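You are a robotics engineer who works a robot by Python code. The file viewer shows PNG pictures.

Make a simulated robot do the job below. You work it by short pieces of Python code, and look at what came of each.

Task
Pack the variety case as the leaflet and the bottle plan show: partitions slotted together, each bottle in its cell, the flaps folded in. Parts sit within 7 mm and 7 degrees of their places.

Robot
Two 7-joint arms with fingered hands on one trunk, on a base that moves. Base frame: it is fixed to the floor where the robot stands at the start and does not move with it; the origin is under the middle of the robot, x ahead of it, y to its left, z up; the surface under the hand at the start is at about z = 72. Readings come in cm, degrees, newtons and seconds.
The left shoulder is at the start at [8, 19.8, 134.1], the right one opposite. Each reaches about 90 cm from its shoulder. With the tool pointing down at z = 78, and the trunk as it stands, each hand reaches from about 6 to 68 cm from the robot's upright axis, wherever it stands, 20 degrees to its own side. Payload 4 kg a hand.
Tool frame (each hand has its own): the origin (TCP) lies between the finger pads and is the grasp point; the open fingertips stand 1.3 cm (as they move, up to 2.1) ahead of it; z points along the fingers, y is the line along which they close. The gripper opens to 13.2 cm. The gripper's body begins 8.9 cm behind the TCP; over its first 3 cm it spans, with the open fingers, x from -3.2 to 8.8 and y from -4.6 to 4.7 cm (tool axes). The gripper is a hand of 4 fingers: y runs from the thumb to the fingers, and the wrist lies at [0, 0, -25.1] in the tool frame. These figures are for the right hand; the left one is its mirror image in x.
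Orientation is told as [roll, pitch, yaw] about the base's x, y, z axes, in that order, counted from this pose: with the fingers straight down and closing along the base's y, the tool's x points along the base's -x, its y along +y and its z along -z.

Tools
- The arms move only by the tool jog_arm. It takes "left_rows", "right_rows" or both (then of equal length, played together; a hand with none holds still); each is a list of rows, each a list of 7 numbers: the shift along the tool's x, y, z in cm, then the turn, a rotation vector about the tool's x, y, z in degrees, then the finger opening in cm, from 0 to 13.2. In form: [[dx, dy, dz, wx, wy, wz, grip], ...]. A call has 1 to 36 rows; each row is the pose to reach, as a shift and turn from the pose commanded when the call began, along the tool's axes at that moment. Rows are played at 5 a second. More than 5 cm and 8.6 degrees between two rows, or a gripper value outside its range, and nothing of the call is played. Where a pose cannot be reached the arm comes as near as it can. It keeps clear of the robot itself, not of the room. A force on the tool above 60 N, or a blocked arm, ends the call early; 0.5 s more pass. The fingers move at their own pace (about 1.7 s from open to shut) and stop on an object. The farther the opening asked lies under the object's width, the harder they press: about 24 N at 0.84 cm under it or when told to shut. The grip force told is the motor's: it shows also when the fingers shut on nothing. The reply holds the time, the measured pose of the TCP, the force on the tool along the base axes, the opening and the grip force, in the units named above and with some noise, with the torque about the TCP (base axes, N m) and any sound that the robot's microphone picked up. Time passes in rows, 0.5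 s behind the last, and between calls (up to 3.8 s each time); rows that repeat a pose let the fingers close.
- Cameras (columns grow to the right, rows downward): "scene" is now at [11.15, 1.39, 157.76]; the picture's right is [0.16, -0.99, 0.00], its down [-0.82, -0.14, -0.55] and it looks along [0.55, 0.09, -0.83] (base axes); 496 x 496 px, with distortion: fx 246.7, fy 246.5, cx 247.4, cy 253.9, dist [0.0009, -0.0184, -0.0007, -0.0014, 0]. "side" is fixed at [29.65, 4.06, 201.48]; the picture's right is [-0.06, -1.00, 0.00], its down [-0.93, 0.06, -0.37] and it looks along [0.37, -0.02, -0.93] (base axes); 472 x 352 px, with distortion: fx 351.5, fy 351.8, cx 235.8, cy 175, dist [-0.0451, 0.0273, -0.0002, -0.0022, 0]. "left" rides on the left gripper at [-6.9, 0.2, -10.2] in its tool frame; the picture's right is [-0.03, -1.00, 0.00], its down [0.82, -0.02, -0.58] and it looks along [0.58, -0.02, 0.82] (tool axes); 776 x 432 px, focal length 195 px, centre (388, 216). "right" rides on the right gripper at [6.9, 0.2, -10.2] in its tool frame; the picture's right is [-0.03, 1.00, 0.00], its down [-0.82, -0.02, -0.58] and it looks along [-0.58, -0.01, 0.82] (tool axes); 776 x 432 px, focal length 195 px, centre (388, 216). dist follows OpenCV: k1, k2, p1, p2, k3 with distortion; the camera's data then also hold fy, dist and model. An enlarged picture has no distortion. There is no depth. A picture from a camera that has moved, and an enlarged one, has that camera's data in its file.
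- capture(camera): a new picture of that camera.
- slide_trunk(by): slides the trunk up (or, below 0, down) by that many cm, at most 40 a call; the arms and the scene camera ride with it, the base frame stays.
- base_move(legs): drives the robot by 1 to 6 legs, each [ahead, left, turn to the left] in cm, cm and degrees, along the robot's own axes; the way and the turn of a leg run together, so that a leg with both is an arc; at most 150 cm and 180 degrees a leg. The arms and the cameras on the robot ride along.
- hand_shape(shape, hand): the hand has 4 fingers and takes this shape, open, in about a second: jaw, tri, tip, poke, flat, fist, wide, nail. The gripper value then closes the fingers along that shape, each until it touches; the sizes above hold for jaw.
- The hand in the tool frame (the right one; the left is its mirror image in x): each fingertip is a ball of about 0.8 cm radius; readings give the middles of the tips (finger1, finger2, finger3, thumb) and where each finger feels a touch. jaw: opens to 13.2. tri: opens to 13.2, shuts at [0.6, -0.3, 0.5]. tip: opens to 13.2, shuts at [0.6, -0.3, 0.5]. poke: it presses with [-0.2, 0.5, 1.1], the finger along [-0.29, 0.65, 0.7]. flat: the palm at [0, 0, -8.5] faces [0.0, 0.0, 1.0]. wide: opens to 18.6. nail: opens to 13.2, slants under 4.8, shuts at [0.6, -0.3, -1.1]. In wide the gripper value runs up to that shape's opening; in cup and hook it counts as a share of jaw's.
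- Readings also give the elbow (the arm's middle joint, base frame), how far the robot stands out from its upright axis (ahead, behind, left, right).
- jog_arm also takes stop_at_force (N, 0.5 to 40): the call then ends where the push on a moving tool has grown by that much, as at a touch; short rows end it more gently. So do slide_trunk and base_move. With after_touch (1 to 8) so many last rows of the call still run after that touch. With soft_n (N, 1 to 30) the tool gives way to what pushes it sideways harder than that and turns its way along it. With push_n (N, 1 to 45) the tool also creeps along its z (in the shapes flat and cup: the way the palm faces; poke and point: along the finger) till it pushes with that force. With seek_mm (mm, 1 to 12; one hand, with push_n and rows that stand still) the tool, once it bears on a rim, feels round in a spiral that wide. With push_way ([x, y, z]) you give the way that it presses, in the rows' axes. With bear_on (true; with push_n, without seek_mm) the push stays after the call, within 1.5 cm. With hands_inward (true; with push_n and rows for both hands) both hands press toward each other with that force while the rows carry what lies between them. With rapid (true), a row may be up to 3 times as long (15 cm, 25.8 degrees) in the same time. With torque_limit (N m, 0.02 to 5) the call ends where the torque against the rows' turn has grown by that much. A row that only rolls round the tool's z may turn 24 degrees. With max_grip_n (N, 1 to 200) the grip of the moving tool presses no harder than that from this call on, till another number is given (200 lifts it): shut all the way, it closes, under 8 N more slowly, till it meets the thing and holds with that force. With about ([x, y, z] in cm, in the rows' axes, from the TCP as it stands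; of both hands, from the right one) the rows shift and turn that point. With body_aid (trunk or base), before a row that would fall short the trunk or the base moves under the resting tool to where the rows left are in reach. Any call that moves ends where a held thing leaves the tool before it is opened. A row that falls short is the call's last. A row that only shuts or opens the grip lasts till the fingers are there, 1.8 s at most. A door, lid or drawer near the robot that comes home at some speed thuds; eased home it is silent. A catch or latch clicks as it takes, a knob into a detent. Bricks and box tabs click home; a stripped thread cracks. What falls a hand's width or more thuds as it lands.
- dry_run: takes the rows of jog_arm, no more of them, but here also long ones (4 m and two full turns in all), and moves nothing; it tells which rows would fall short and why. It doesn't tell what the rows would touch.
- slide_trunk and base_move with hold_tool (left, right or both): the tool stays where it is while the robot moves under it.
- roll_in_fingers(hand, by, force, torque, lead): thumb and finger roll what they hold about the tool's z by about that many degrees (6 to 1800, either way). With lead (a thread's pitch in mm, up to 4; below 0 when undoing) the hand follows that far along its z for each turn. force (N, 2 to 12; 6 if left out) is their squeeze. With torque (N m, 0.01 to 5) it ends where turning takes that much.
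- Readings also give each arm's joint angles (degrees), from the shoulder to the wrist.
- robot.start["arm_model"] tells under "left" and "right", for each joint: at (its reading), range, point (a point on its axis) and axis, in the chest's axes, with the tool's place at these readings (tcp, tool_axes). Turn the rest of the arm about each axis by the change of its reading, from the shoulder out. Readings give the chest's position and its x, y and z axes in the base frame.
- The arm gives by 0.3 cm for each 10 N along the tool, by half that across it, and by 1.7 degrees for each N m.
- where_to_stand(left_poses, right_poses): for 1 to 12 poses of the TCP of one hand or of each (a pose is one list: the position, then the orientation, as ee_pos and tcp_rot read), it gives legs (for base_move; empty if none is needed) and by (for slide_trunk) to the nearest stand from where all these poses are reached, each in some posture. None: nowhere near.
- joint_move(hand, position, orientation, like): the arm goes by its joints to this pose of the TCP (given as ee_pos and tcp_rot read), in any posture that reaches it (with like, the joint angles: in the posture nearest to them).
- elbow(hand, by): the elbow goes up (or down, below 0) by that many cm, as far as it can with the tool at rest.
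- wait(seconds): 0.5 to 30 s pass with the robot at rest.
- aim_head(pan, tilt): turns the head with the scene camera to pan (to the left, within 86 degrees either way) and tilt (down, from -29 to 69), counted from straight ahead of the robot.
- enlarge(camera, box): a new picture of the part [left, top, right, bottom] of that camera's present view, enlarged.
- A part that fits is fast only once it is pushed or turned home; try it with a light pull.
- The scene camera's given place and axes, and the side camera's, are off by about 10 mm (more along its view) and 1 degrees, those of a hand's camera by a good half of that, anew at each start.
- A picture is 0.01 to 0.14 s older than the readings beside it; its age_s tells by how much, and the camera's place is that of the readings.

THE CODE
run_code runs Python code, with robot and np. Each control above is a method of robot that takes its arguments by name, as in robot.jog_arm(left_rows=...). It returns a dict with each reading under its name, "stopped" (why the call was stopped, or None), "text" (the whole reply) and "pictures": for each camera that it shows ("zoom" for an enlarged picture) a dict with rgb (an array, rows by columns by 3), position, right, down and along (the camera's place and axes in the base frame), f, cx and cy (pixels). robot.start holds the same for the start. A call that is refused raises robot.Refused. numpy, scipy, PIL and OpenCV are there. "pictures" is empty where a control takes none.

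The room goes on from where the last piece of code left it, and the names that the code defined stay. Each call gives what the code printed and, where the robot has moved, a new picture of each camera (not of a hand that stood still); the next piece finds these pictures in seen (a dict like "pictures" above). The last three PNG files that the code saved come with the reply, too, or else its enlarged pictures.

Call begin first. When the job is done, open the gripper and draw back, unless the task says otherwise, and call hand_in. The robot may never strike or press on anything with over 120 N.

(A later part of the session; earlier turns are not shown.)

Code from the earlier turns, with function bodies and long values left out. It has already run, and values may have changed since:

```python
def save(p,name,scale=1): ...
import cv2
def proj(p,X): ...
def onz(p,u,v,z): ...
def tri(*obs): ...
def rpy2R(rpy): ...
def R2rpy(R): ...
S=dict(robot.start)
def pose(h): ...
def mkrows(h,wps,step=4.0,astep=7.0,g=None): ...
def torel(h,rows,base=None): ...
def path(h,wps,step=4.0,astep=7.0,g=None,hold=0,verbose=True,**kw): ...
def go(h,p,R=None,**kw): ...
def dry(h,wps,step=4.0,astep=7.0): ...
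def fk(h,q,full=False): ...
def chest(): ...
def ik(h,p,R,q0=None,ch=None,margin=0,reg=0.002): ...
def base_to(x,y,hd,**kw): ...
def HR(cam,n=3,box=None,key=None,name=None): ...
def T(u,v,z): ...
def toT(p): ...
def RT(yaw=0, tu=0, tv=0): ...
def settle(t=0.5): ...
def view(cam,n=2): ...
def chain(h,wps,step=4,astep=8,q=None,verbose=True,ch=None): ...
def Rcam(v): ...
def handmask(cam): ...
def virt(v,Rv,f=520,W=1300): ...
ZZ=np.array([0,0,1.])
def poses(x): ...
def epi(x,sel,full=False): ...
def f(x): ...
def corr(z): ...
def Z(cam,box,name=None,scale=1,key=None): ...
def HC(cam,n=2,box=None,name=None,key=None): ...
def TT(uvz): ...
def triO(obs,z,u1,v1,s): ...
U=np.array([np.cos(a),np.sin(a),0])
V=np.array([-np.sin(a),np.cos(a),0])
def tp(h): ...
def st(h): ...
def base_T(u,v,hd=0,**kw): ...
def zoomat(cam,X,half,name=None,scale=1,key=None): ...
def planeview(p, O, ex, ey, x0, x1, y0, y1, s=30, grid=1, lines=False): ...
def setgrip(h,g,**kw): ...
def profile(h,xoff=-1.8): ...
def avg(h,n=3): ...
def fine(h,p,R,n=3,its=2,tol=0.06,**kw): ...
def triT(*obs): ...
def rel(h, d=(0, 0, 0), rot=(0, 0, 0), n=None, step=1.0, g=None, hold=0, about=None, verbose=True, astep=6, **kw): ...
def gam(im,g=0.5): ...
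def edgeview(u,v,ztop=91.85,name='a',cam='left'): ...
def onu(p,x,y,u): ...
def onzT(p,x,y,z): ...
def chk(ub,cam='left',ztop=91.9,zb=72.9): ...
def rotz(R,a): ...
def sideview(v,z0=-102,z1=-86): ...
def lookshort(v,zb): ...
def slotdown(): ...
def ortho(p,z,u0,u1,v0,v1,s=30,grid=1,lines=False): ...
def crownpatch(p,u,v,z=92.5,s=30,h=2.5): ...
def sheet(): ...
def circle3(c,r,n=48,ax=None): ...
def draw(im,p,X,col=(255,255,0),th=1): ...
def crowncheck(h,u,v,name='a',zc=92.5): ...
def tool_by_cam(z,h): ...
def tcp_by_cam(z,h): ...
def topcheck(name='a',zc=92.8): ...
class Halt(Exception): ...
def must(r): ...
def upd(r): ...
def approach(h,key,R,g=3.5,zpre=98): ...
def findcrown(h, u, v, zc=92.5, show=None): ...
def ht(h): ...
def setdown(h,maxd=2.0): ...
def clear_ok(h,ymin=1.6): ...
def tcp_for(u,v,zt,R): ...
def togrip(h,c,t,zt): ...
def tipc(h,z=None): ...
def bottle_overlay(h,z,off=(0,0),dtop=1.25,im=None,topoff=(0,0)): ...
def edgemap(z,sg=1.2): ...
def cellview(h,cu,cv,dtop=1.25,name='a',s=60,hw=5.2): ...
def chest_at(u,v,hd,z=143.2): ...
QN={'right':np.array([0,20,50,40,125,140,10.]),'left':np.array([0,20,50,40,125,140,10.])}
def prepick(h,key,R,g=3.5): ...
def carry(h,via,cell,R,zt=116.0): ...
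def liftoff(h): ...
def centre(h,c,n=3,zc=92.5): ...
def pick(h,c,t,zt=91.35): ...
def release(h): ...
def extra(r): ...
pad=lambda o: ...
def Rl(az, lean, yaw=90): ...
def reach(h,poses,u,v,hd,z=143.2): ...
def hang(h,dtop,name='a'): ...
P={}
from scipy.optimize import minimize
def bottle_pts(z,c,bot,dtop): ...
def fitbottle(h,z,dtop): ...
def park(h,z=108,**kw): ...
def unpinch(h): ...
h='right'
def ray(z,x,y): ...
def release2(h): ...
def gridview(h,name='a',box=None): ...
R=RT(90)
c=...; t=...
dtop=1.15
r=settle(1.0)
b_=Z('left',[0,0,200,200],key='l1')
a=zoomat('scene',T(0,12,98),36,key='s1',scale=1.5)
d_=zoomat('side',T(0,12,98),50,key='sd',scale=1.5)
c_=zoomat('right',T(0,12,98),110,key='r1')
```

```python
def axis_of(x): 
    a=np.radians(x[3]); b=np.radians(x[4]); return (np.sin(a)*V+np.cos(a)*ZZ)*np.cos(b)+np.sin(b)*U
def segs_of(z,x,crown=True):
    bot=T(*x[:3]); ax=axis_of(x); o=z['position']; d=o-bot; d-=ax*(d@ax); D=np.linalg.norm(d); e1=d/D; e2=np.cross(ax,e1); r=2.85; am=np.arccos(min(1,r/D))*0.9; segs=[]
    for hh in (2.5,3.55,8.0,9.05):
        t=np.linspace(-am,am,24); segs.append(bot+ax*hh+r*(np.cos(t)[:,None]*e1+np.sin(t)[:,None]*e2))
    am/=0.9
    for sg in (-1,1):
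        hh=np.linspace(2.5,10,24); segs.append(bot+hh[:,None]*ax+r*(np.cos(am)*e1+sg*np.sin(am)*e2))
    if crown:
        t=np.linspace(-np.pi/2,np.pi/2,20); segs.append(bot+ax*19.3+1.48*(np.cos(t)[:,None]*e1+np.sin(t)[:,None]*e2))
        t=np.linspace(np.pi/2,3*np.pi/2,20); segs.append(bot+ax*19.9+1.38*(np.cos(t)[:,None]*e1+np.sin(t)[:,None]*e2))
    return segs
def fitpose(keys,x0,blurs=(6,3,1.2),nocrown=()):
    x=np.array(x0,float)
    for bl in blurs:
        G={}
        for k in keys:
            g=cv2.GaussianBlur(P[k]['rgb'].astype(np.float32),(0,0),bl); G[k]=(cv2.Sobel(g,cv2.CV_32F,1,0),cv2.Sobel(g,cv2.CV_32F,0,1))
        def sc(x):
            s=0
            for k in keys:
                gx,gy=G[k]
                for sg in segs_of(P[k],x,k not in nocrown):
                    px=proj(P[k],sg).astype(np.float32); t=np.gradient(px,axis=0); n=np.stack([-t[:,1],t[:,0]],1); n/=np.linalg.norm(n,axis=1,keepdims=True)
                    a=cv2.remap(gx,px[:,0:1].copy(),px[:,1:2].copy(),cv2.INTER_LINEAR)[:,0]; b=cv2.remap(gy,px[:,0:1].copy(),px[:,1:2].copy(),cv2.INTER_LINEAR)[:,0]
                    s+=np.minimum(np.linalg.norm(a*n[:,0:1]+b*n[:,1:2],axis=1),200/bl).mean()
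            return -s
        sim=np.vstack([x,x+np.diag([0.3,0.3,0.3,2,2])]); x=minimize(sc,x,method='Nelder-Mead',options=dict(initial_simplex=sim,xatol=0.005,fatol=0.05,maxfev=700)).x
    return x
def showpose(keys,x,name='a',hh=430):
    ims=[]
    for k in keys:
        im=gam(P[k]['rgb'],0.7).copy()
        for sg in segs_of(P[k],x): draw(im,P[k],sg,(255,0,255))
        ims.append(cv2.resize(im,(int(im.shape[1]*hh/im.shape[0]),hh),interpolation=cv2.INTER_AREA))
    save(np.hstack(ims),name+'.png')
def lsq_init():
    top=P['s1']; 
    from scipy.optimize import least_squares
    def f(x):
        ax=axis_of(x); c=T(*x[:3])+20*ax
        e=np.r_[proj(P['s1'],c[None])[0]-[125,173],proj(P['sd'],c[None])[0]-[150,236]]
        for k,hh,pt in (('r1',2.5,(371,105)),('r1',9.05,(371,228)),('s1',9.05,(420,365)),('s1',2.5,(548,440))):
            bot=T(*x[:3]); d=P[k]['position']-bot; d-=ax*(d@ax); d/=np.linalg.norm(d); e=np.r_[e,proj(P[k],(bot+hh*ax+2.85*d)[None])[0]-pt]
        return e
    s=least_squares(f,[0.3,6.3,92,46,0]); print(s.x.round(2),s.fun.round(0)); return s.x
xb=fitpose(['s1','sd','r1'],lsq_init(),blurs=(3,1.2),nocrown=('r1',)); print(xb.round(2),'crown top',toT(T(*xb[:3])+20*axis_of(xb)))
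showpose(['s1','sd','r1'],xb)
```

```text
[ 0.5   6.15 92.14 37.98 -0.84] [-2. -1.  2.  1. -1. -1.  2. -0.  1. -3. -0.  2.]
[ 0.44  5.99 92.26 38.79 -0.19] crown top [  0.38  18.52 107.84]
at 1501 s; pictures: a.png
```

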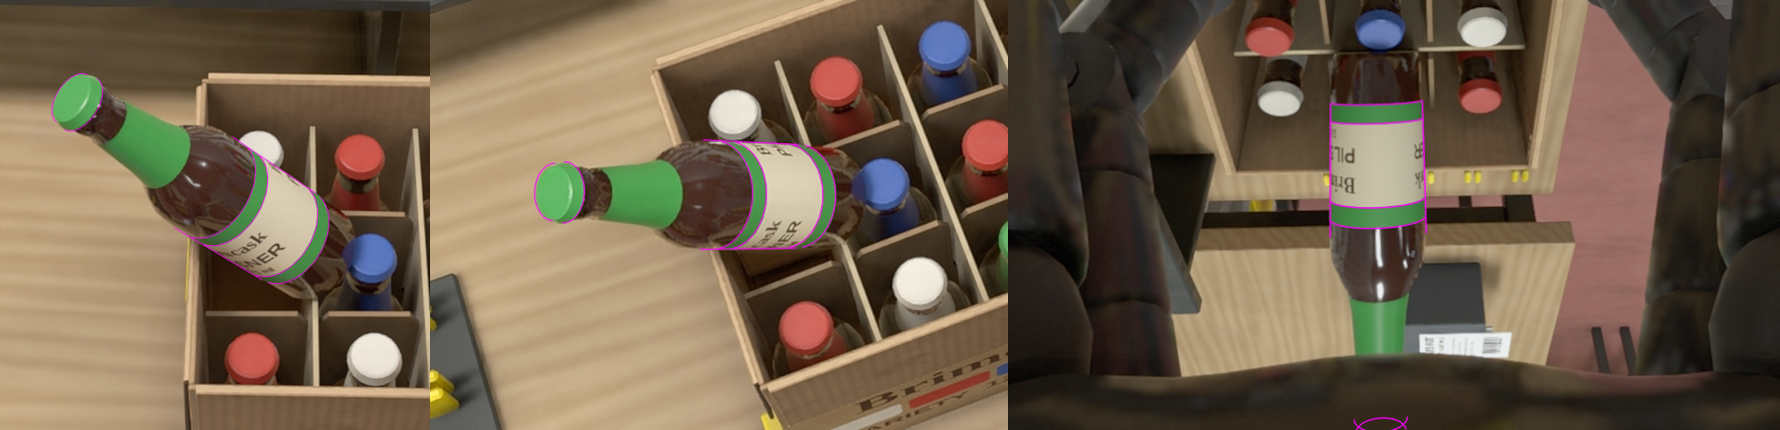

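```python
h='left'
def up_pose(th,s=None,u=0.3,back=0,yaw=270,lat=2.85):
    a=np.radians(th); s=6.23*np.sin(a)+4.05*np.cos(a)-0.6 if s is None else s
    L=18.85-s+back; v=12.45+L*np.sin(a)-lat*np.cos(a); z=95.85+L*np.cos(a)+lat*np.sin(a); R=RT(yaw,0,-th)
    return tcp_for(u,v,z,R),R
for yaw in (270,180,90):
  ps=[up_pose(38.8,7,back=8,yaw=yaw),up_pose(38.8,7,yaw=yaw),up_pose(20,yaw=yaw),up_pose(0,yaw=yaw),(tcp_for(0.2,9.3,91.7,RT(yaw)),RT(yaw))]
  for st_ in [(-52,10),(-50,15),(-48,22),(-52,2)]:
    print(yaw,st_,reach(h,ps,*st_,0))
st(h)
```

```text
270 (-52, 10) [(0.0, [11, 0, 65, 52, 151, 162, 117]), (0.0, [5, 5, 38, 72, 162, 149, 132]), (0.0, [-8, 2, 57, 62, 134, 157, 131]), (0.0, [-24, 10, 67, 41, 110, 160, 134]), (0.0, [-25, 11, 38, 46, 141, 116, 166])]
270 (-50, 15) [(0.0, [5, -3, 59, 66, 152, 162, 125]), (0.0, [-1, 10, 20, 91, 162, 149, 141]), (0.0, [-15, 5, 48, 72, 130, 162, 134]), (0.0, [-30, 12, 63, 43, 108, 162, 138]), (0.0, [-31, 17, 25, 55, 139, 120, 170])]
270 (-48, 22) [(0.0, [-4, -3, 51, 79, 158, 154, 142]), (1.6, [-11, 25, -12, 112, 162, 146, 153]), (0.0, [-25, 13, 33, 82, 128, 162, 143]), (0.0, [-38, 20, 52, 45, 108, 162, 146]), (4.4, [-38, 37, -12, 75, 136, 127, 170])]
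270 (-52, 2) [(0.0, [21, 2, 77, 30, 149, 162, 104]), (0.0, [15, -2, 65, 44, 162, 146, 120]), (0.0, [2, -6, 77, 43, 141, 149, 126]), (0.0, [-15, -1, 83, 32, 117, 151, 132]), (0.0, [-16, -1, 55, 39, 143, 113, 158])]
180 (-52, 10) [(0.0, [11, 0, 65, 52, 151, 162, 27]), (0.0, [5, 5, 38, 72, 162, 149, 42]), (0.0, [-8, 2, 57, 62, 134, 157, 41]), (0.0, [-24, 10, 67, 41, 110, 160, 44]), (0.0, [-25, 11, 38, 46, 141, 116, 76])]
180 (-50, 15) [(0.0, [5, -8, 69, 57, 158, 154, 40]), (0.0, [-1, 10, 20, 91, 162, 149, 51]), (0.0, [-15, 5, 48, 72, 130, 162, 44]), (0.0, [-30, 12, 63, 43, 108, 162, 48]), (0.0, [-31, 13, 34, 47, 141, 117, 82])]
180 (-48, 22) [(0.0, [-4, -8, 60, 71, 162, 149, 54]), (1.6, [-11, 25, -12, 112, 162, 146, 63]), (0.0, [-25, 13, 33, 82, 128, 162, 53]), (0.0, [-38, 20, 52, 45, 108, 162, 56]), (0.0, [-39, 22, 25, 47, 142, 115, 91])]
180 (-52, 2) [(0.0, [21, 2, 77, 30, 149, 162, 14]), (0.0, [15, -2, 65, 44, 162, 146, 30]), (0.0, [2, -6, 77, 43, 141, 149, 36]), (0.0, [-15, -1, 83, 32, 117, 151, 42]), (0.0, [-16, -1, 55, 39, 143, 113, 68])]
90 (-52, 10) [(0.0, [11, 0, 65, 52, 151, 162, -63]), (0.0, [5, 5, 38, 72, 162, 149, -48]), (0.0, [-8, 2, 57, 62, 134, 157, -49]), (0.0, [-24, 10, 66, 41, 110, 160, -46]), (0.0, [-25, 11, 38, 46, 141, 116, -14])]
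90 (-50, 15) [(0.0, [5, -7, 68, 58, 158, 155, -51]), (0.0, [-1, 10, 20, 91, 162, 149, -39]), (0.0, [-15, 5, 48, 72, 130, 162, -46]), (0.0, [-30, 12, 63, 43, 108, 162, -42]), (0.0, [-31, 14, 34, 47, 141, 117, -8])]
90 (-48, 22) [(0.0, [-4, -8, 60, 71, 162, 149, -36]), (1.6, [-11, 25, -12, 112, 162, 146, -27]), (0.0, [-25, 13, 33, 82, 128, 162, -37]), (0.0, [-38, 21, 52, 45, 108, 162, -34]), (0.0, [-39, 22, 25, 47, 142, 115, 1])]
90 (-52, 2) [(0.0, [21, 2, 77, 30, 149, 162, -76]), (0.0, [15, -2, 65, 44, 162, 146, -60]), (0.0, [2, -6, 77, 43, 141, 149, -54]), (0.0, [-15, -1, 83, 32, 117, 151, -48]), (0.0, [-16, -1, 55, 39, 143, 113, -22])]
left uvz [-15.75  64.   108.43] yaw -159.9 tu -0.3 tv -0.1 F [ 1.03  0.62 -0.1 ] M [0.02 0.03 0.01] w 3.5 gf 0.0 q [50, -7, 83, 36, 120, 148, -1]
at 1501 s; pictures: none, as the robot has not moved
```

```python
def margin_ok(h,poses,u,v,hd,z,m):
    ch=chest_at(u,v,hd,z); q=QN[h].copy(); worst=0; qs=[]
    for i,(p,R) in enumerate(poses):
        if i==0:
            c=[ik(h,p,R,np.r_[q[:6],j],ch=ch,margin=m) for j in (0,100)]; q,e,ea=min(c,key=lambda t:t[1]+t[2])
        else: q,e,ea=ik(h,p,R,q,ch=ch,margin=m)
        worst=max(worst,e+ea); qs.append(np.round(q).astype(int).tolist())
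    return round(float(worst),2),qs
yaw=180
ps=[up_pose(38.8,7,back=6,yaw=yaw),up_pose(38.8,7,yaw=yaw),up_pose(20,yaw=yaw),up_pose(0,yaw=yaw)]
res=[]
for sh in [(-46,22),(-48,26),(-44,32),(-40,38),(-36,44),(-30,50),(-24,55),(-42,42),(-35,50)]:
    for z_ in (143,139):
        hd=0; res.append((sh,z_,margin_ok(h,ps,sh[0]-7.7,sh[1]-19.85,hd,z_,7)))
for r in res: print(r)
```

```text
((-46, 22), 143, (0.0, [[19, 6, 68, 35, 154, 157, 20], [14, 8, 46, 57, 157, 154, 28], [2, 2, 64, 51, 135, 157, 31], [-15, 6, 73, 37, 112, 157, 37]]))
((-46, 22), 139, (0.0, [[19, 6, 81, 21, 154, 157, 20], [14, 4, 65, 43, 157, 154, 28], [2, 1, 79, 37, 135, 156, 31], [-15, 8, 85, 24, 112, 157, 37]]))
((-48, 26), 143, (0.01, [[14, 12, 54, 48, 155, 157, 27], [9, 23, 16, 77, 157, 155, 34], [-3, 12, 50, 57, 135, 157, 36], [-19, 16, 61, 39, 112, 157, 41]]))
((-48, 26), 139, (0.01, [[14, 10, 69, 34, 155, 157, 27], [9, 13, 45, 58, 157, 155, 34], [-3, 9, 67, 43, 135, 157, 36], [-19, 18, 72, 26, 112, 157, 41]]))
((-44, 32), 143, (0.04, [[7, -1, 59, 59, 157, 156, 36], [2, 21, 4, 97, 157, 156, 43], [-11, 4, 55, 63, 134, 157, 44], [-27, 12, 67, 38, 112, 157, 49]]))
((-44, 32), 139, (0.01, [[7, -3, 74, 47, 156, 157, 36], [2, 6, 42, 74, 157, 156, 43], [-11, 1, 72, 50, 134, 157, 44], [-27, 13, 78, 25, 112, 157, 49]]))
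((-40, 38), 143, (1.44, [[0, -5, 51, 78, 157, 156, 46], [-6, 24, -12, 114, 157, 154, 53], [-20, 0, 53, 71, 133, 157, 53], [-35, 10, 68, 38, 112, 157, 57]]))
((-40, 38), 139, (0.01, [[0, -11, 71, 65, 157, 156, 46], [-6, 6, 30, 93, 157, 156, 53], [-20, -4, 71, 57, 133, 157, 53], [-35, 12, 80, 25, 112, 157, 57]]))
((-36, 44), 143, (3.34, [[-10, -3, 36, 98, 157, 155, 58], [-16, 21, -12, 121, 157, 150, 66], [-30, 1, 47, 79, 132, 157, 62], [-43, 13, 65, 38, 112, 157, 66]]))
((-36, 44), 139, (0.04, [[-10, -12, 61, 83, 157, 155, 58], [-16, 14, 6, 114, 157, 153, 66], [-30, -4, 67, 65, 132, 157, 62], [-43, 14, 77, 25, 112, 157, 66]]))
((-30, 50), 143, (4.23, [[-22, -1, 21, 116, 157, 151, 74], [-30, 17, -12, 128, 157, 142, 81], [-41, 2, 41, 88, 129, 157, 73], [-53, 14, 63, 39, 112, 157, 75]]))
((-30, 50), 139, (0.45, [[-22, -14, 52, 98, 157, 151, 74], [-28, 18, -10, 130, 157, 147, 81], [-41, -5, 63, 73, 129, 157, 73], [-53, 16, 75, 25, 112, 157, 75]]))
((-24, 55), 143, (3.77, [[-36, -2, 17, 124, 157, 143, 89], [-43, 13, -12, 132, 157, 133, 97], [-53, 6, 33, 94, 126, 157, 82], [-62, 18, 59, 39, 112, 157, 84]]))
((-24, 55), 139, (0.11, [[-36, -18, 51, 106, 157, 143, 89], [-41, 13, -6, 132, 157, 138, 95], [-53, -2, 57, 78, 126, 157, 82], [-62, 19, 71, 26, 112, 157, 84]]))
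((-42, 42), 143, (4.36, [[-6, 11, 26, 91, 157, 156, 53], [-12, 29, -12, 109, 157, 150, 60], [-24, 15, 34, 77, 133, 157, 57], [-37, 25, 49, 42, 112, 157, 59]]))
((-42, 42), 139, (0.77, [[-6, 2, 52, 74, 157, 156, 53], [-11, 31, -11, 111, 157, 154, 60], [-24, 9, 56, 61, 133, 157, 57], [-37, 25, 62, 29, 112, 157, 59]]))
((-35, 50), 143, (5.4, [[-19, 15, 4, 116, 157, 152, 70], [-26, 23, -12, 119, 157, 143, 77], [-37, 15, 27, 87, 130, 157, 69], [-49, 26, 48, 42, 112, 157, 71]]))
((-35, 50), 139, (1.75, [[-19, -2, 44, 94, 157, 152, 70], [-25, 26, -12, 121, 157, 147, 77], [-37, 7, 52, 70, 130, 157, 69], [-49, 27, 60, 29, 112, 157, 71]]))
at 1501 s; pictures: none, as the robot has not moved
```

```python
must(base_T(-53.5,3)); r=upd(robot.slide_trunk(by=-3)); settle()
h='left'
ax=axis_of(xb); crown=T(*xb[:3])+20*ax
def grip_pose(back,crown,th=38.8):
    R=RT(270,0,-th); return crown+R[:,2]*(1.15-back)-0.5*R[:,2],R
wps=[(T(-8,42,112),RT(235,0,-15)),grip_pose(12,crown),grip_pose(7,crown)]
d=dry(h,wps+[grip_pose(0,crown),up_pose(20),up_pose(0),(tcp_for(0.2,9.3,91.7,RT(270)),RT(270))]); print(d)
if d.startswith('every'):
    must(path(h,wps[:2],g=3.5,step=3)); must(path(h,wps[2:],step=1.0,hold=3,stop_at_force=2)); settle(1.0)
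    z=zoomat(h,crown-8*ax,110,key='g1'); showpose(['g1'],xb)
```

```text
base [14.21, -6.0, 18.0] chest [14.13, -6.8, 142.31] None
  base in T [-53.08   3.3  142.31] None
left hand would fall short: row 1, 2, 3, 4 (row 1: joint 3, 6 at its end (1 is at the shoulder); short by 7.5 cm and 15.0 degrees; another posture of the arm reaches the last pose; with body_aid the robot looks for a place from which the rows are in reach)
left fingertips at the last pose, as now bent (base frame): [[66.2, 14.6, 91.8], [65.1, 18.0, 91.7], [60.2, 16.5, 91.8], [61.4, 13.1, 91.8]]
at 1506 s; pictures: scene, right, left, side
```

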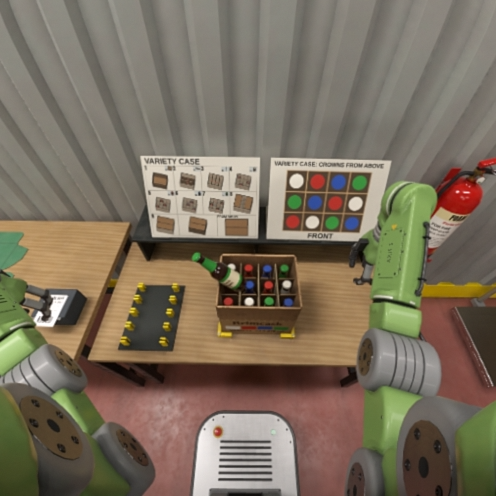

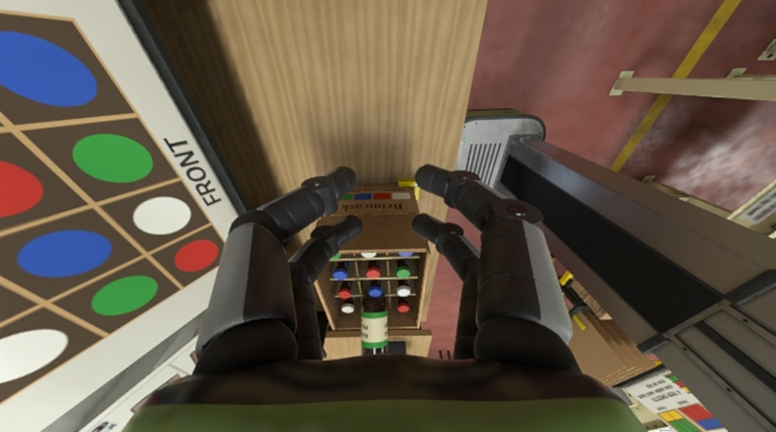

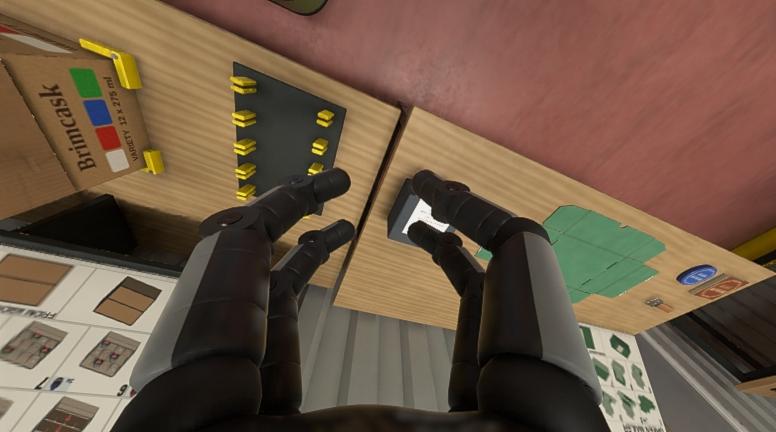

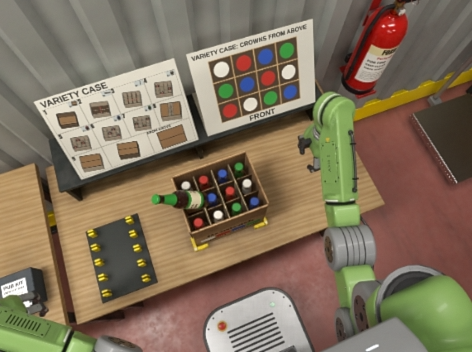

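```python
st(h)
R39=RT(270,0,-38.8)
opts={'a':[(T(-6,42,104),RT(235,0,-12)),(T(0,31,106),RT(270,0,-30)),(T(0.4,26,110.5),R39),grip_pose(6.5,crown)],
      'b':[(T(-2,36,104),RT(250,0,0)),(T(0,30,106),RT(270,0,-25)),(T(0.4,25,110.5),R39),grip_pose(6,crown)]}
for k,w in opts.items():
    print(k,dry(h,w+[grip_pose(0,crown),up_pose(20),up_pose(0),(tcp_for(0.2,9.3,91.7,RT(270)),RT(270))]))
    print(reach(h,w,-53.1,3.3,0,139.3))
```

```text
left uvz [-17.23  57.64 105.44] yaw -159.8 tu -0.2 tv -0.2 F [ 0.46 -0.88  0.3 ] M [-0.01  0.04 -0.02] w 3.5 gf 0.1 q [50, -7, 83, 36, 120, 148, 0] 
a every row is in reach
left fingertips at the last pose, as now bent (base frame): [[66.2, 14.6, 91.8], [65.1, 18.0, 91.7], [60.2, 16.5, 91.8], [61.4, 13.1, 91.8]]
[(0.0, [32, -2, 73, 40, 119, 162, 46]), (0.0, [24, 9, 66, 33, 138, 162, 95]), (0.0, [22, 7, 76, 24, 148, 162, 102]), (0.0, [18, 4, 79, 27, 150, 162, 108])]
b every row is in reach
left fingertips at the last pose, as now bent (base frame): [[66.2, 14.6, 91.8], [65.1, 18.0, 91.7], [60.2, 16.5, 91.8], [61.4, 13.1, 91.8]]
[(0.0, [17, -4, 75, 43, 119, 149, 82]), (0.0, [21, 6, 68, 37, 134, 162, 97]), (0.0, [21, 6, 75, 27, 149, 162, 103]), (0.0, [18, 4, 78, 30, 150, 162, 108])]
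at 1506 s; pictures: scene, side
```

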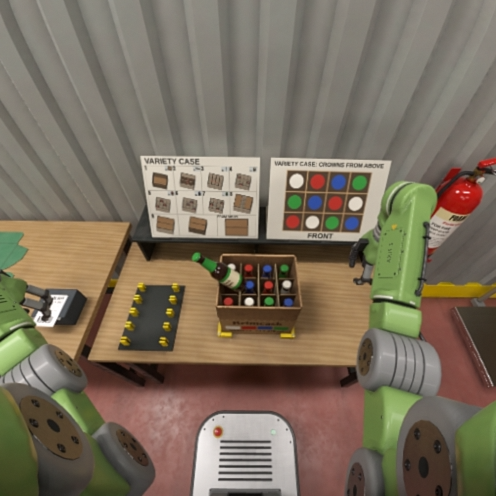

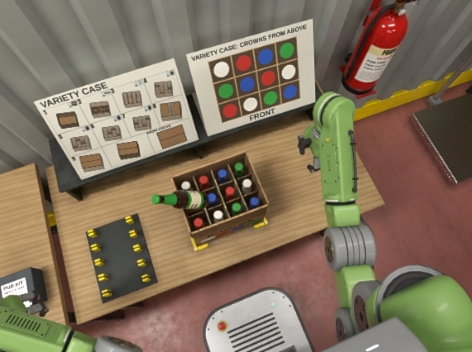

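```python
w=opts['b']
must(path(h,w[:2],g=3.5,step=3)); must(path(h,w[2:],step=1.0,astep=4,hold=3,stop_at_force=2.5)); settle(1.0)
def crown_tool(h,guess,axis,show='b'):
    z=zoomat(h,guess,65,key='cc'); p,Rt=tool_by_cam(z,h)
    g=cv2.GaussianBlur(z['rgb'].astype(np.float32),(0,0),1.2)
    gx=cv2.Sobel(g,cv2.CV_32F,1,0); gy=cv2.Sobel(g,cv2.CV_32F,0,1); G=np.sqrt((gx**2+gy**2).sum(2)); G=np.minimum(G,np.percentile(G,97))
    e1=np.cross(axis,U); e1/=np.linalg.norm(e1); e2=np.cross(axis,e1); t=np.linspace(0,2*np.pi,60,endpoint=False); C=np.cos(t)[:,None]*e1+np.sin(t)[:,None]*e2
    def outline(c):
        pts=np.vstack([proj(z,c-0.05*axis+1.3*C),proj(z,c-0.6*axis+1.48*C)]).astype(np.float32); return cv2.convexHull(pts)[:,0]
    def sc(c):
        o=outline(c); return cv2.remap(G,o[:,0:1].copy(),o[:,1:2].copy(),cv2.INTER_LINEAR).mean()
    out=[]
    for dz in (-0.6,-0.3,0,0.3,0.6):
        best=(-1,None); c0=guess+dz*axis
        for rng_,stp in ((0.7,0.07),(0.06,0.02)):
            c1=c0 if best[1] is None else best[1]
            for a in np.arange(-rng_,rng_+1e-6,stp):
                for b in np.arange(-rng_,rng_+1e-6,stp):
                    c=c1+a*e1+b*e2; s=sc(c)
                    if s>best[0]: best=(s,c)
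        out.append(best); print('  dz',dz,'score %.1f'%best[0],toT(best[1]),'tool',(Rt.T@(best[1]-p)).round(2))
    c=out[2][1]; im=z['rgb'].copy(); cv2.polylines(im,[np.round(outline(c)*16).astype(np.int32)],True,(255,255,0),1,cv2.LINE_AA,4); save(im,show+'.png',0.7)
    return c,Rt.T@(c-p)
c,ct=crown_tool(h,crown,ax)
z=zoomat(h,crown-8*ax,110,key='g1'); a=zoomat('scene',T(0,16,104),40,key='s1',scale=1.5); showpose(['g1','s1'],xb)
```

```text
left uvz [  0.16  29.91 106.14] yaw -90.2 tu -0.2 tv -24.9 F [1.   0.84 0.1 ] M [0.02 0.   0.03] w 3.5 gf 0.1 q [20, 6, 66, 37, 138, 157, 102] 
left uvz [  0.49  21.85 112.02] yaw -90.0 tu -0.1 tv -38.7 F [-0.38  0.12 -0.6 ] M [ 0.01  0.01 -0.03] w 3.5 gf 0.1 q [17, 4, 69, 40, 147, 165, 106] 
  dz -0.6 score 56.4 [  0.38  18.4  107.17] tool [0.43 0.06 5.7 ]
  dz -0.3 score 72.6 [  0.36  18.51 107.47] tool [0.33 0.04 5.4 ]
  dz 0 score 98.7 [  0.36  18.63 107.76] tool [0.24 0.04 5.1 ]
  dz 0.3 score 91.9 [  0.35  18.72 108.07] tool [0.12 0.03 4.8 ]
  dz 0.6 score 68.3 [  0.32  18.75 108.42] tool [-0.08  0.    4.5 ]
at 1515 s; pictures: scene, left, side, b.png, a.png
```

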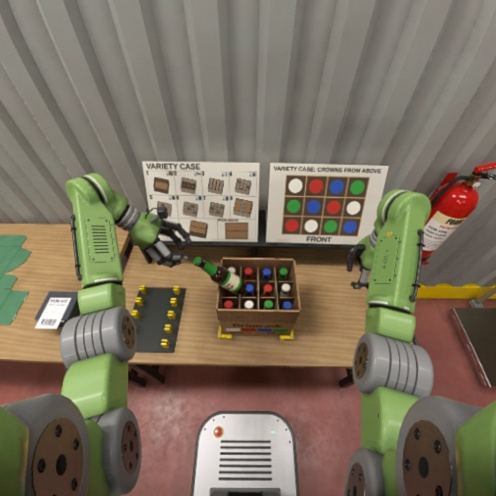

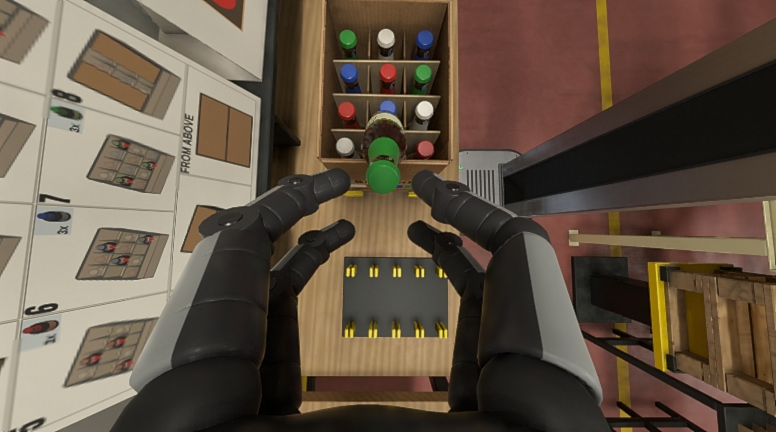

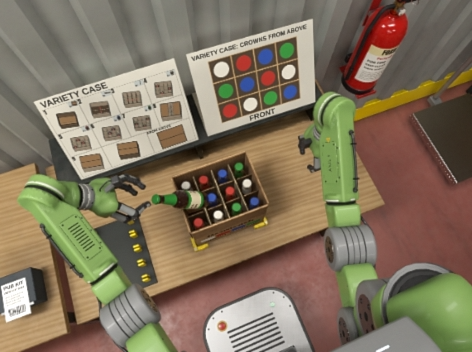

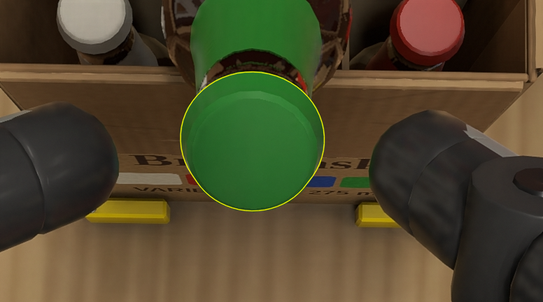

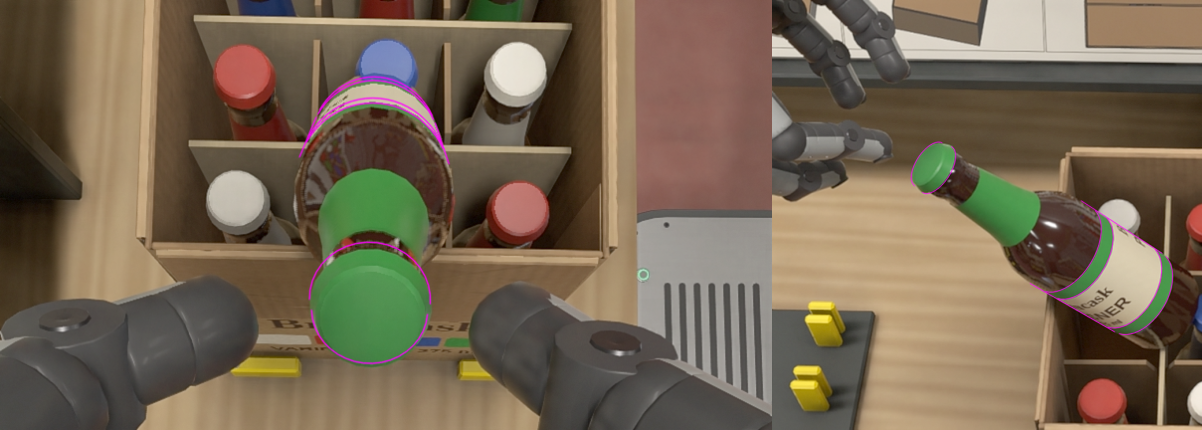

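```python
def rel_tool(h,d,**kw):
    w=pose(h)[1]@np.array(d,float); return rel(h,(w@U,w@V,w[2]),**kw)
must(rel_tool(h,(0.2,0.04,5.6),step=0.5,stop_at_force=1.5,hold=3)); settle(1.0)
c,ct=crown_tool(h,T(0.36,18.65,107.85),ax)
a=zoomat('scene',T(0,16,104),40,'a',scale=1.5)
```

```text
left uvz [  0.48  18.34 107.37] yaw -90.0 tu -0.2 tv -38.7 F [-0.72 -0.3  -0.4 ] M [-0.01  0.01 -0.02] w 3.5 gf 0.0 q [13, 4, 55, 53, 157, 154, 118] 
  dz -0.6 score 52.9 [  0.48  18.67 107.06] tool [ 0.58  0.03 -0.11]
  dz -0.3 score 61.3 [  0.43  18.66 107.45] tool [ 0.33 -0.02 -0.41]
  dz 0 score 115.9 [  0.43  18.63 107.86] tool [ 0.05 -0.02 -0.71]
  dz 0.3 score 70.0 [  0.45  18.6  108.27] tool [-0.23 -0.   -1.01]
  dz 0.6 score 62.0 [  0.47  18.61 108.66] tool [-0.47  0.01 -1.31]
at 1519 s; pictures: scene, left, side, b.png, a.png
```

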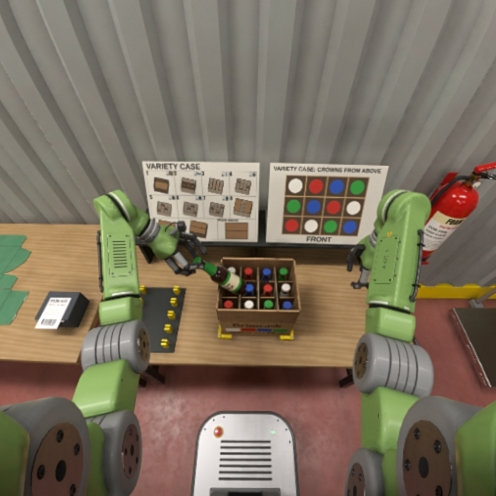

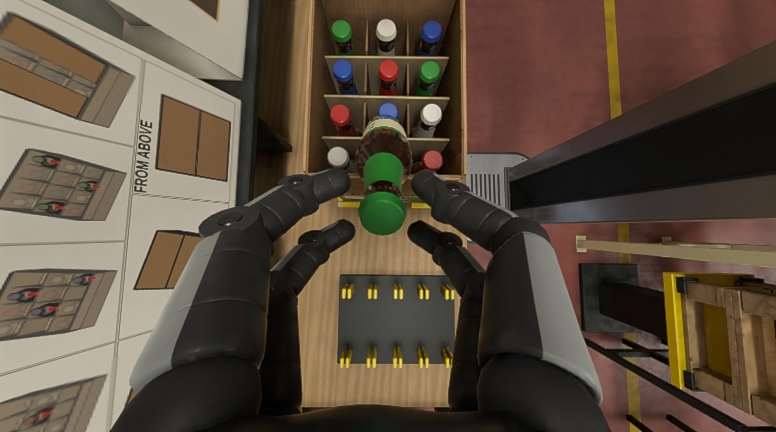

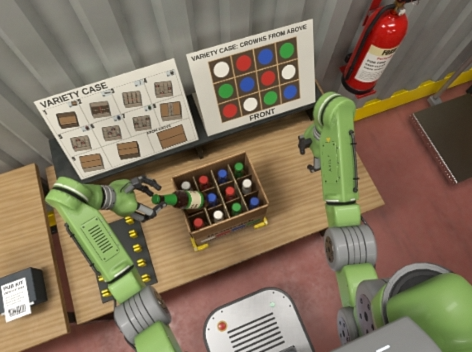

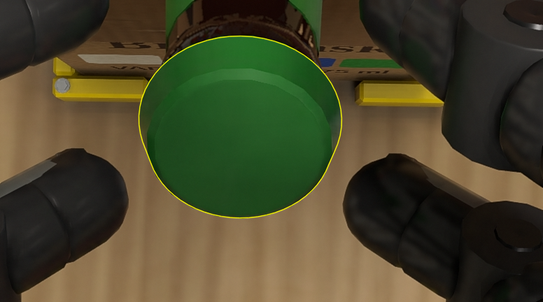

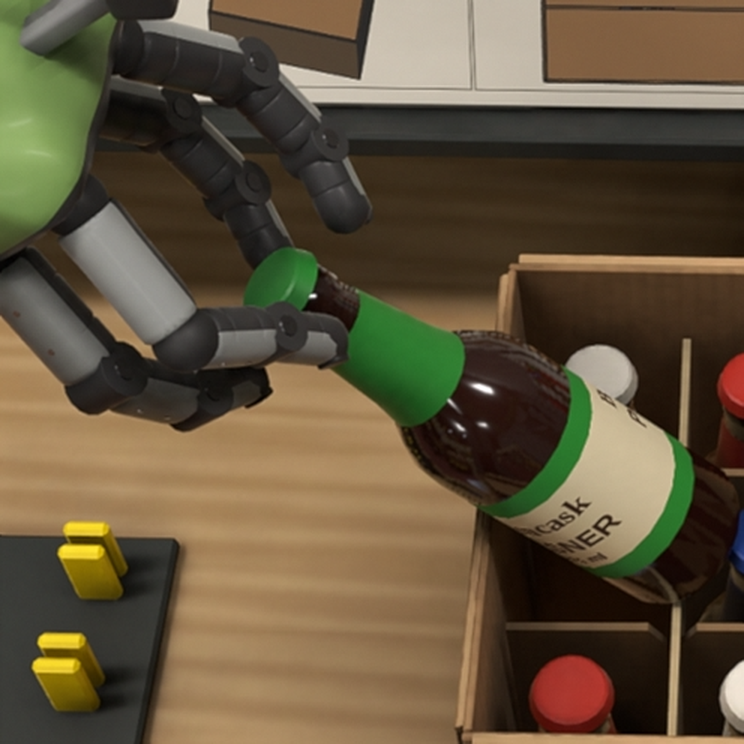

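```python
setgrip(h,0.0); settle(3.0); ht(h); settle(1.5); ht(h)
a=Z(h,[328,150,448,247],key='h')['rgb']
must(rel_tool(h,(0,0,-0.6),step=0.1,hold=3)); settle(1.5); ht(h)
b=Z(h,[328,150,448,247],key='h')['rgb']; save(gam(np.hstack([a[:,170:610],b[:,170:610]]),0.7),'c.png')
a=zoomat('scene',T(0,12,101),40,key='s1',scale=1.5); d_=zoomat('side',T(0,12,101),55,key='sd',scale=1.5)
xb=fitpose(['s1','sd'],xb,blurs=(3,1.2),nocrown=('s1','sd')); print(xb.round(2)); showpose(['s1','sd'],xb)
```

```text
tips [[-1.75, 0.38, 0.33], [1.85, 0.62, 0.5], [1.81, -0.38, 0.42], [-1.86, -0.58, 0.35]] touch None F [0.29, 0.68, 0.51] w 0.01 gf 16.7
   tips [[-1.75, 0.38, 0.33], [1.85, 0.62, 0.5], [1.81, -0.38, 0.42], [-1.86, -0.58, 0.35]] touch None F [0.18, 0.76, 0.04] w 0.01 gf 16.6
left uvz [  0.46  18.62 107.77] yaw -90.0 tu -0.1 tv -38.7 F [ 0.54 -1.95 -2.9 ] M [ 0.01 -0.    0.  ] w 0.0 gf 24.1 q [13, 4, 56, 52, 156, 156, 117] 
   tips [[-1.75, 0.38, 0.33], [1.83, 0.48, 0.38], [1.85, -0.39, 0.29], [-1.86, -0.58, 0.35]] touch None F [0.69, -2.41, -3.71] w 0.0 gf 23.9
[ 0.49  6.24 92.82 38.52 -0.75]
at 1529 s; pictures: scene, left, side, c.png, a.png
```

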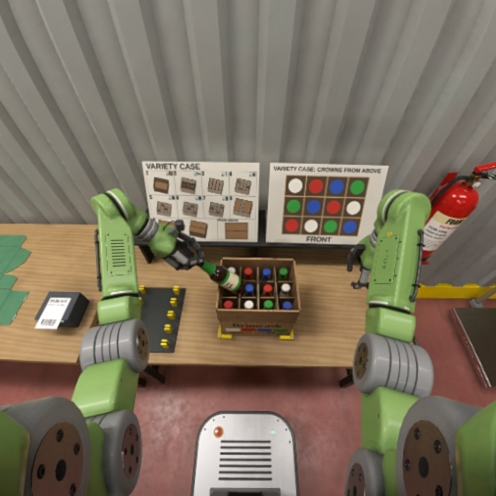

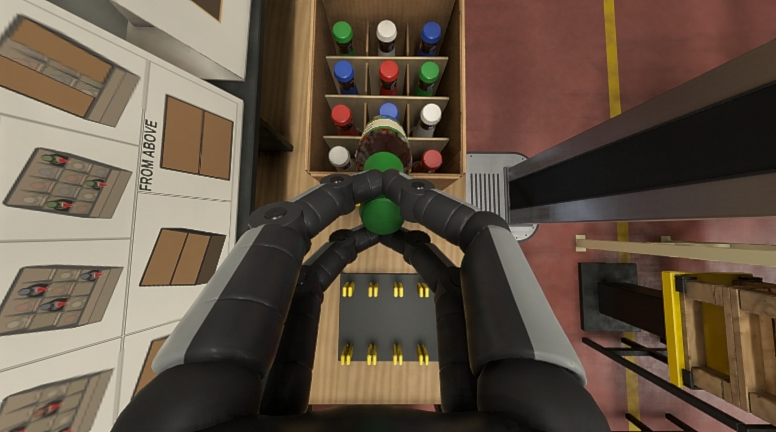

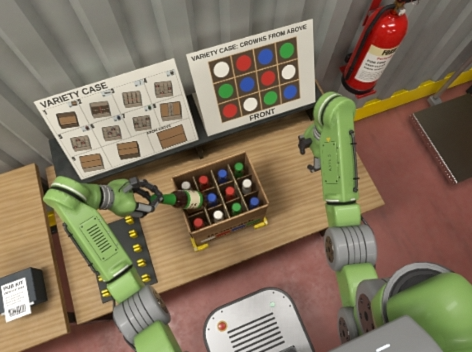

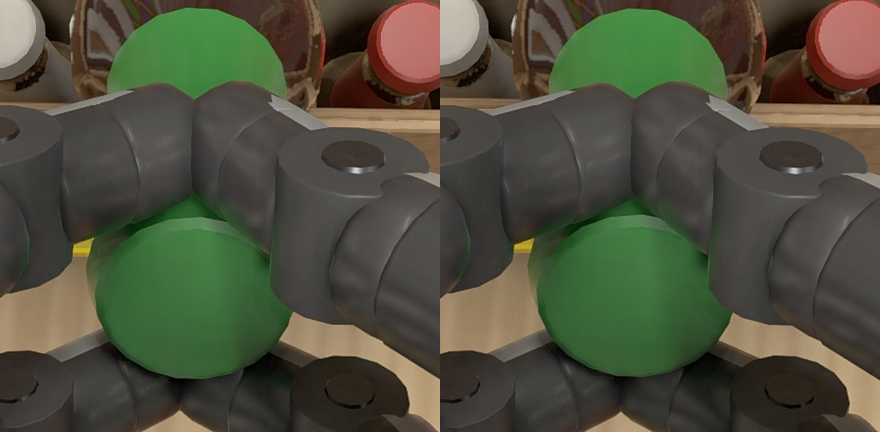

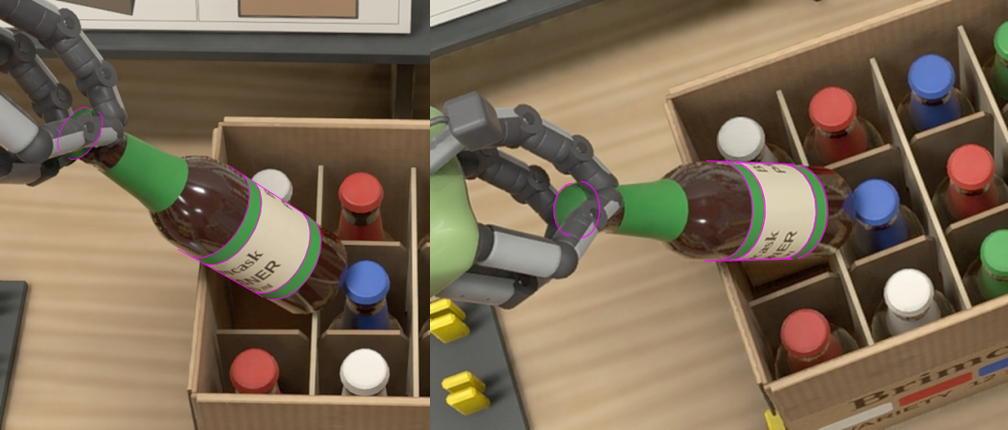

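```python
p0=pose(h)[0]; off=p0-up_pose(38.7)[0]; print(toT(T(0,0,0)+off))
def upw(th):
    p,R=up_pose(th,u=0.2); k=max(0,(th-10)/28.7); return p+off*k+0.1*k*U,R
for a0,a1 in ((38.7,30),(30,20),(20,10)):
    w=[upw(t) for t in np.linspace(a0,a1,9)[1:]]
    must(path(h,w,step=0.5,astep=1.3,hold=2,stop_at_force=3)); settle(0.5); ht(h)
    if np.linalg.norm(S[h+'_mean force'])<2.5 or np.linalg.norm(S[h+'_mean force'])>6.5: raise Halt('force')
a=zoomat('scene',T(0,10,101),40,key='s1',scale=1.5); z=zoomat(h,T(0.2,9,94),80,key='g1')
xb=fitpose(['s1','g1'],[0.2,8.9,92.3,10,0],blurs=(5,2.5,1.2),nocrown=('s1','g1')); print(xb.round(2)); showpose(['s1','g1'],xb)
```

```text
[0.17 0.32 0.08]
left uvz [  0.33  16.88 108.92] yaw -89.7 tu 0.1 tv -30.1 F [-0.5  -2.25 -4.1 ] M [ 0.02 -0.02  0.  ] w 0.0 gf 23.7 q [7, 1, 62, 53, 145, 158, 119] 
   tips [[-1.75, 0.38, 0.33], [1.83, 0.48, 0.38], [1.85, -0.39, 0.29], [-1.86, -0.58, 0.35]] touch None F [0.44, -1.38, -4.37] w 0.0 gf 24.6
left uvz [  0.26  14.76 110.09] yaw -90.1 tu 0.4 tv -20.1 F [-0.22 -2.03 -4.2 ] M [ 0.07 -0.   -0.01] w 0.0 gf 23.2 q [0, 0, 70, 50, 132, 160, 120] 
   tips [[-1.75, 0.38, 0.33], [1.83, 0.48, 0.38], [1.85, -0.39, 0.29], [-1.86, -0.58, 0.35]] touch None F [0.86, -1.0, -4.63] w 0.0 gf 23.6
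left uvz [  0.15  12.29 111.13] yaw -89.9 tu -0.4 tv -10.0 F [ 0.14 -0.57 -4.3 ] M [ 0.04  0.01 -0.01] w 0.0 gf 23.9 q [-9, 1, 76, 42, 120, 161, 122] 
   tips [[-1.75, 0.38, 0.33], [1.83, 0.48, 0.38], [1.85, -0.39, 0.29], [-1.86, -0.58, 0.35]] touch None F [0.2, -0.09, -4.52] w 0.0 gf 24.0
[ 0.23  9.04 91.92  9.03 -0.43]
at 1539 s; pictures: scene, left, side, a.png
```

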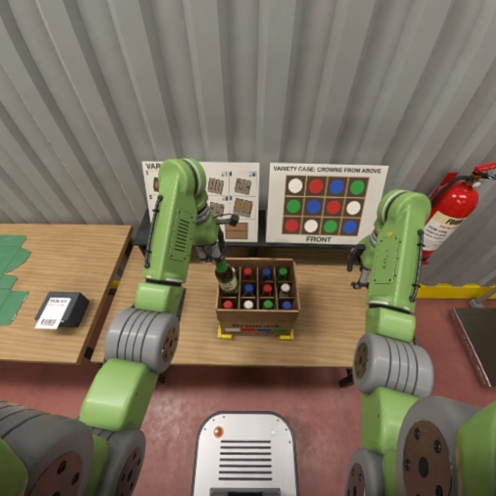

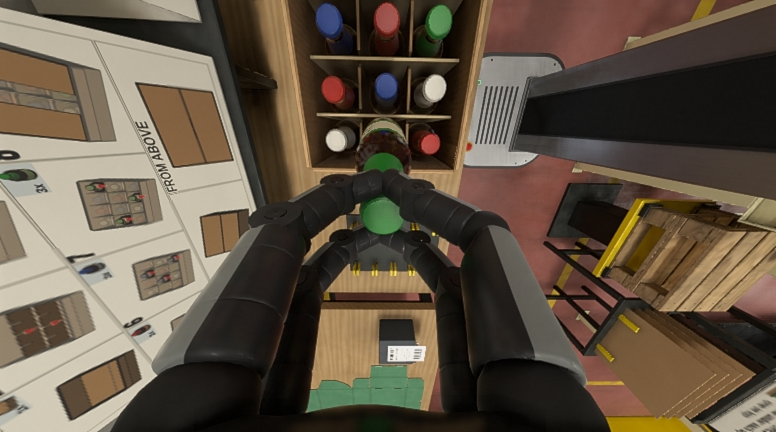

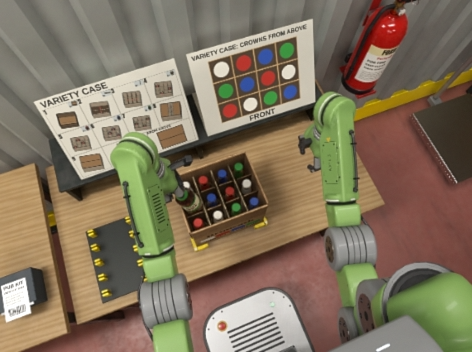

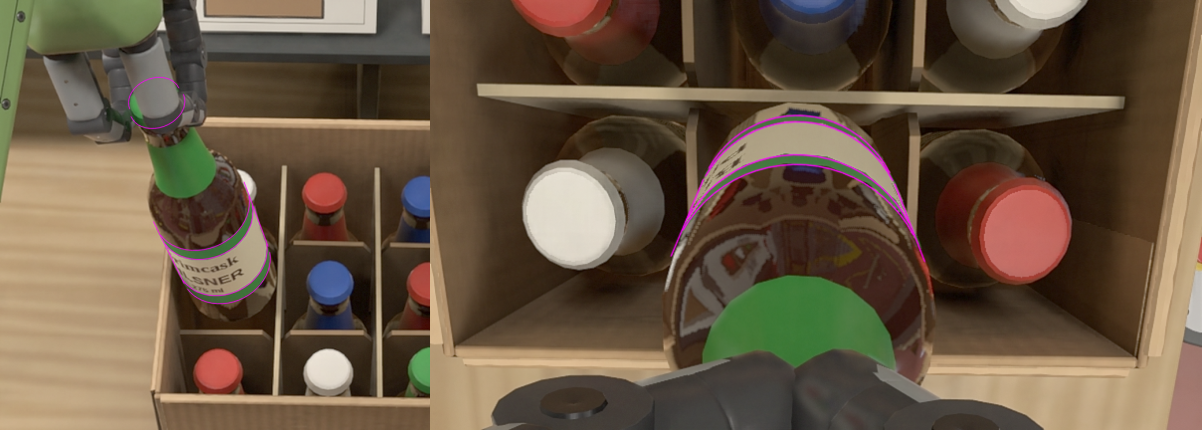

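```python
w=[up_pose(t,u=0.2,lat=2.85+0.2*(10-t)/10) for t in np.linspace(10,0,9)[1:]]
must(path(h,w,step=0.5,astep=1.3,hold=2,stop_at_force=3)); settle(0.5); ht(h)
dtop=1.2
b=cellview(h,0.15,9.3,dtop)
```

```text
left uvz [  0.22   9.31 111.71] yaw -89.9 tu 0.3 tv 0.4 F [-0.06 -0.19 -3.9 ] M [-0.01 -0.04 -0.01] w 0.0 gf 23.9 q [-18, 5, 77, 35, 108, 161, 125] 
   tips [[-1.75, 0.38, 0.33], [1.83, 0.48, 0.38], [1.85, -0.39, 0.29], [-1.86, -0.58, 0.35]] touch None F [0.15, -0.17, -4.85] w 0.0 gf 23.9
tips [  0.16   9.29 111.19] FOOT [ 0.17  9.54 92.39] F [0.15, -0.17, -4.85]
at 1541 s; pictures: scene, left, side, a.png
```

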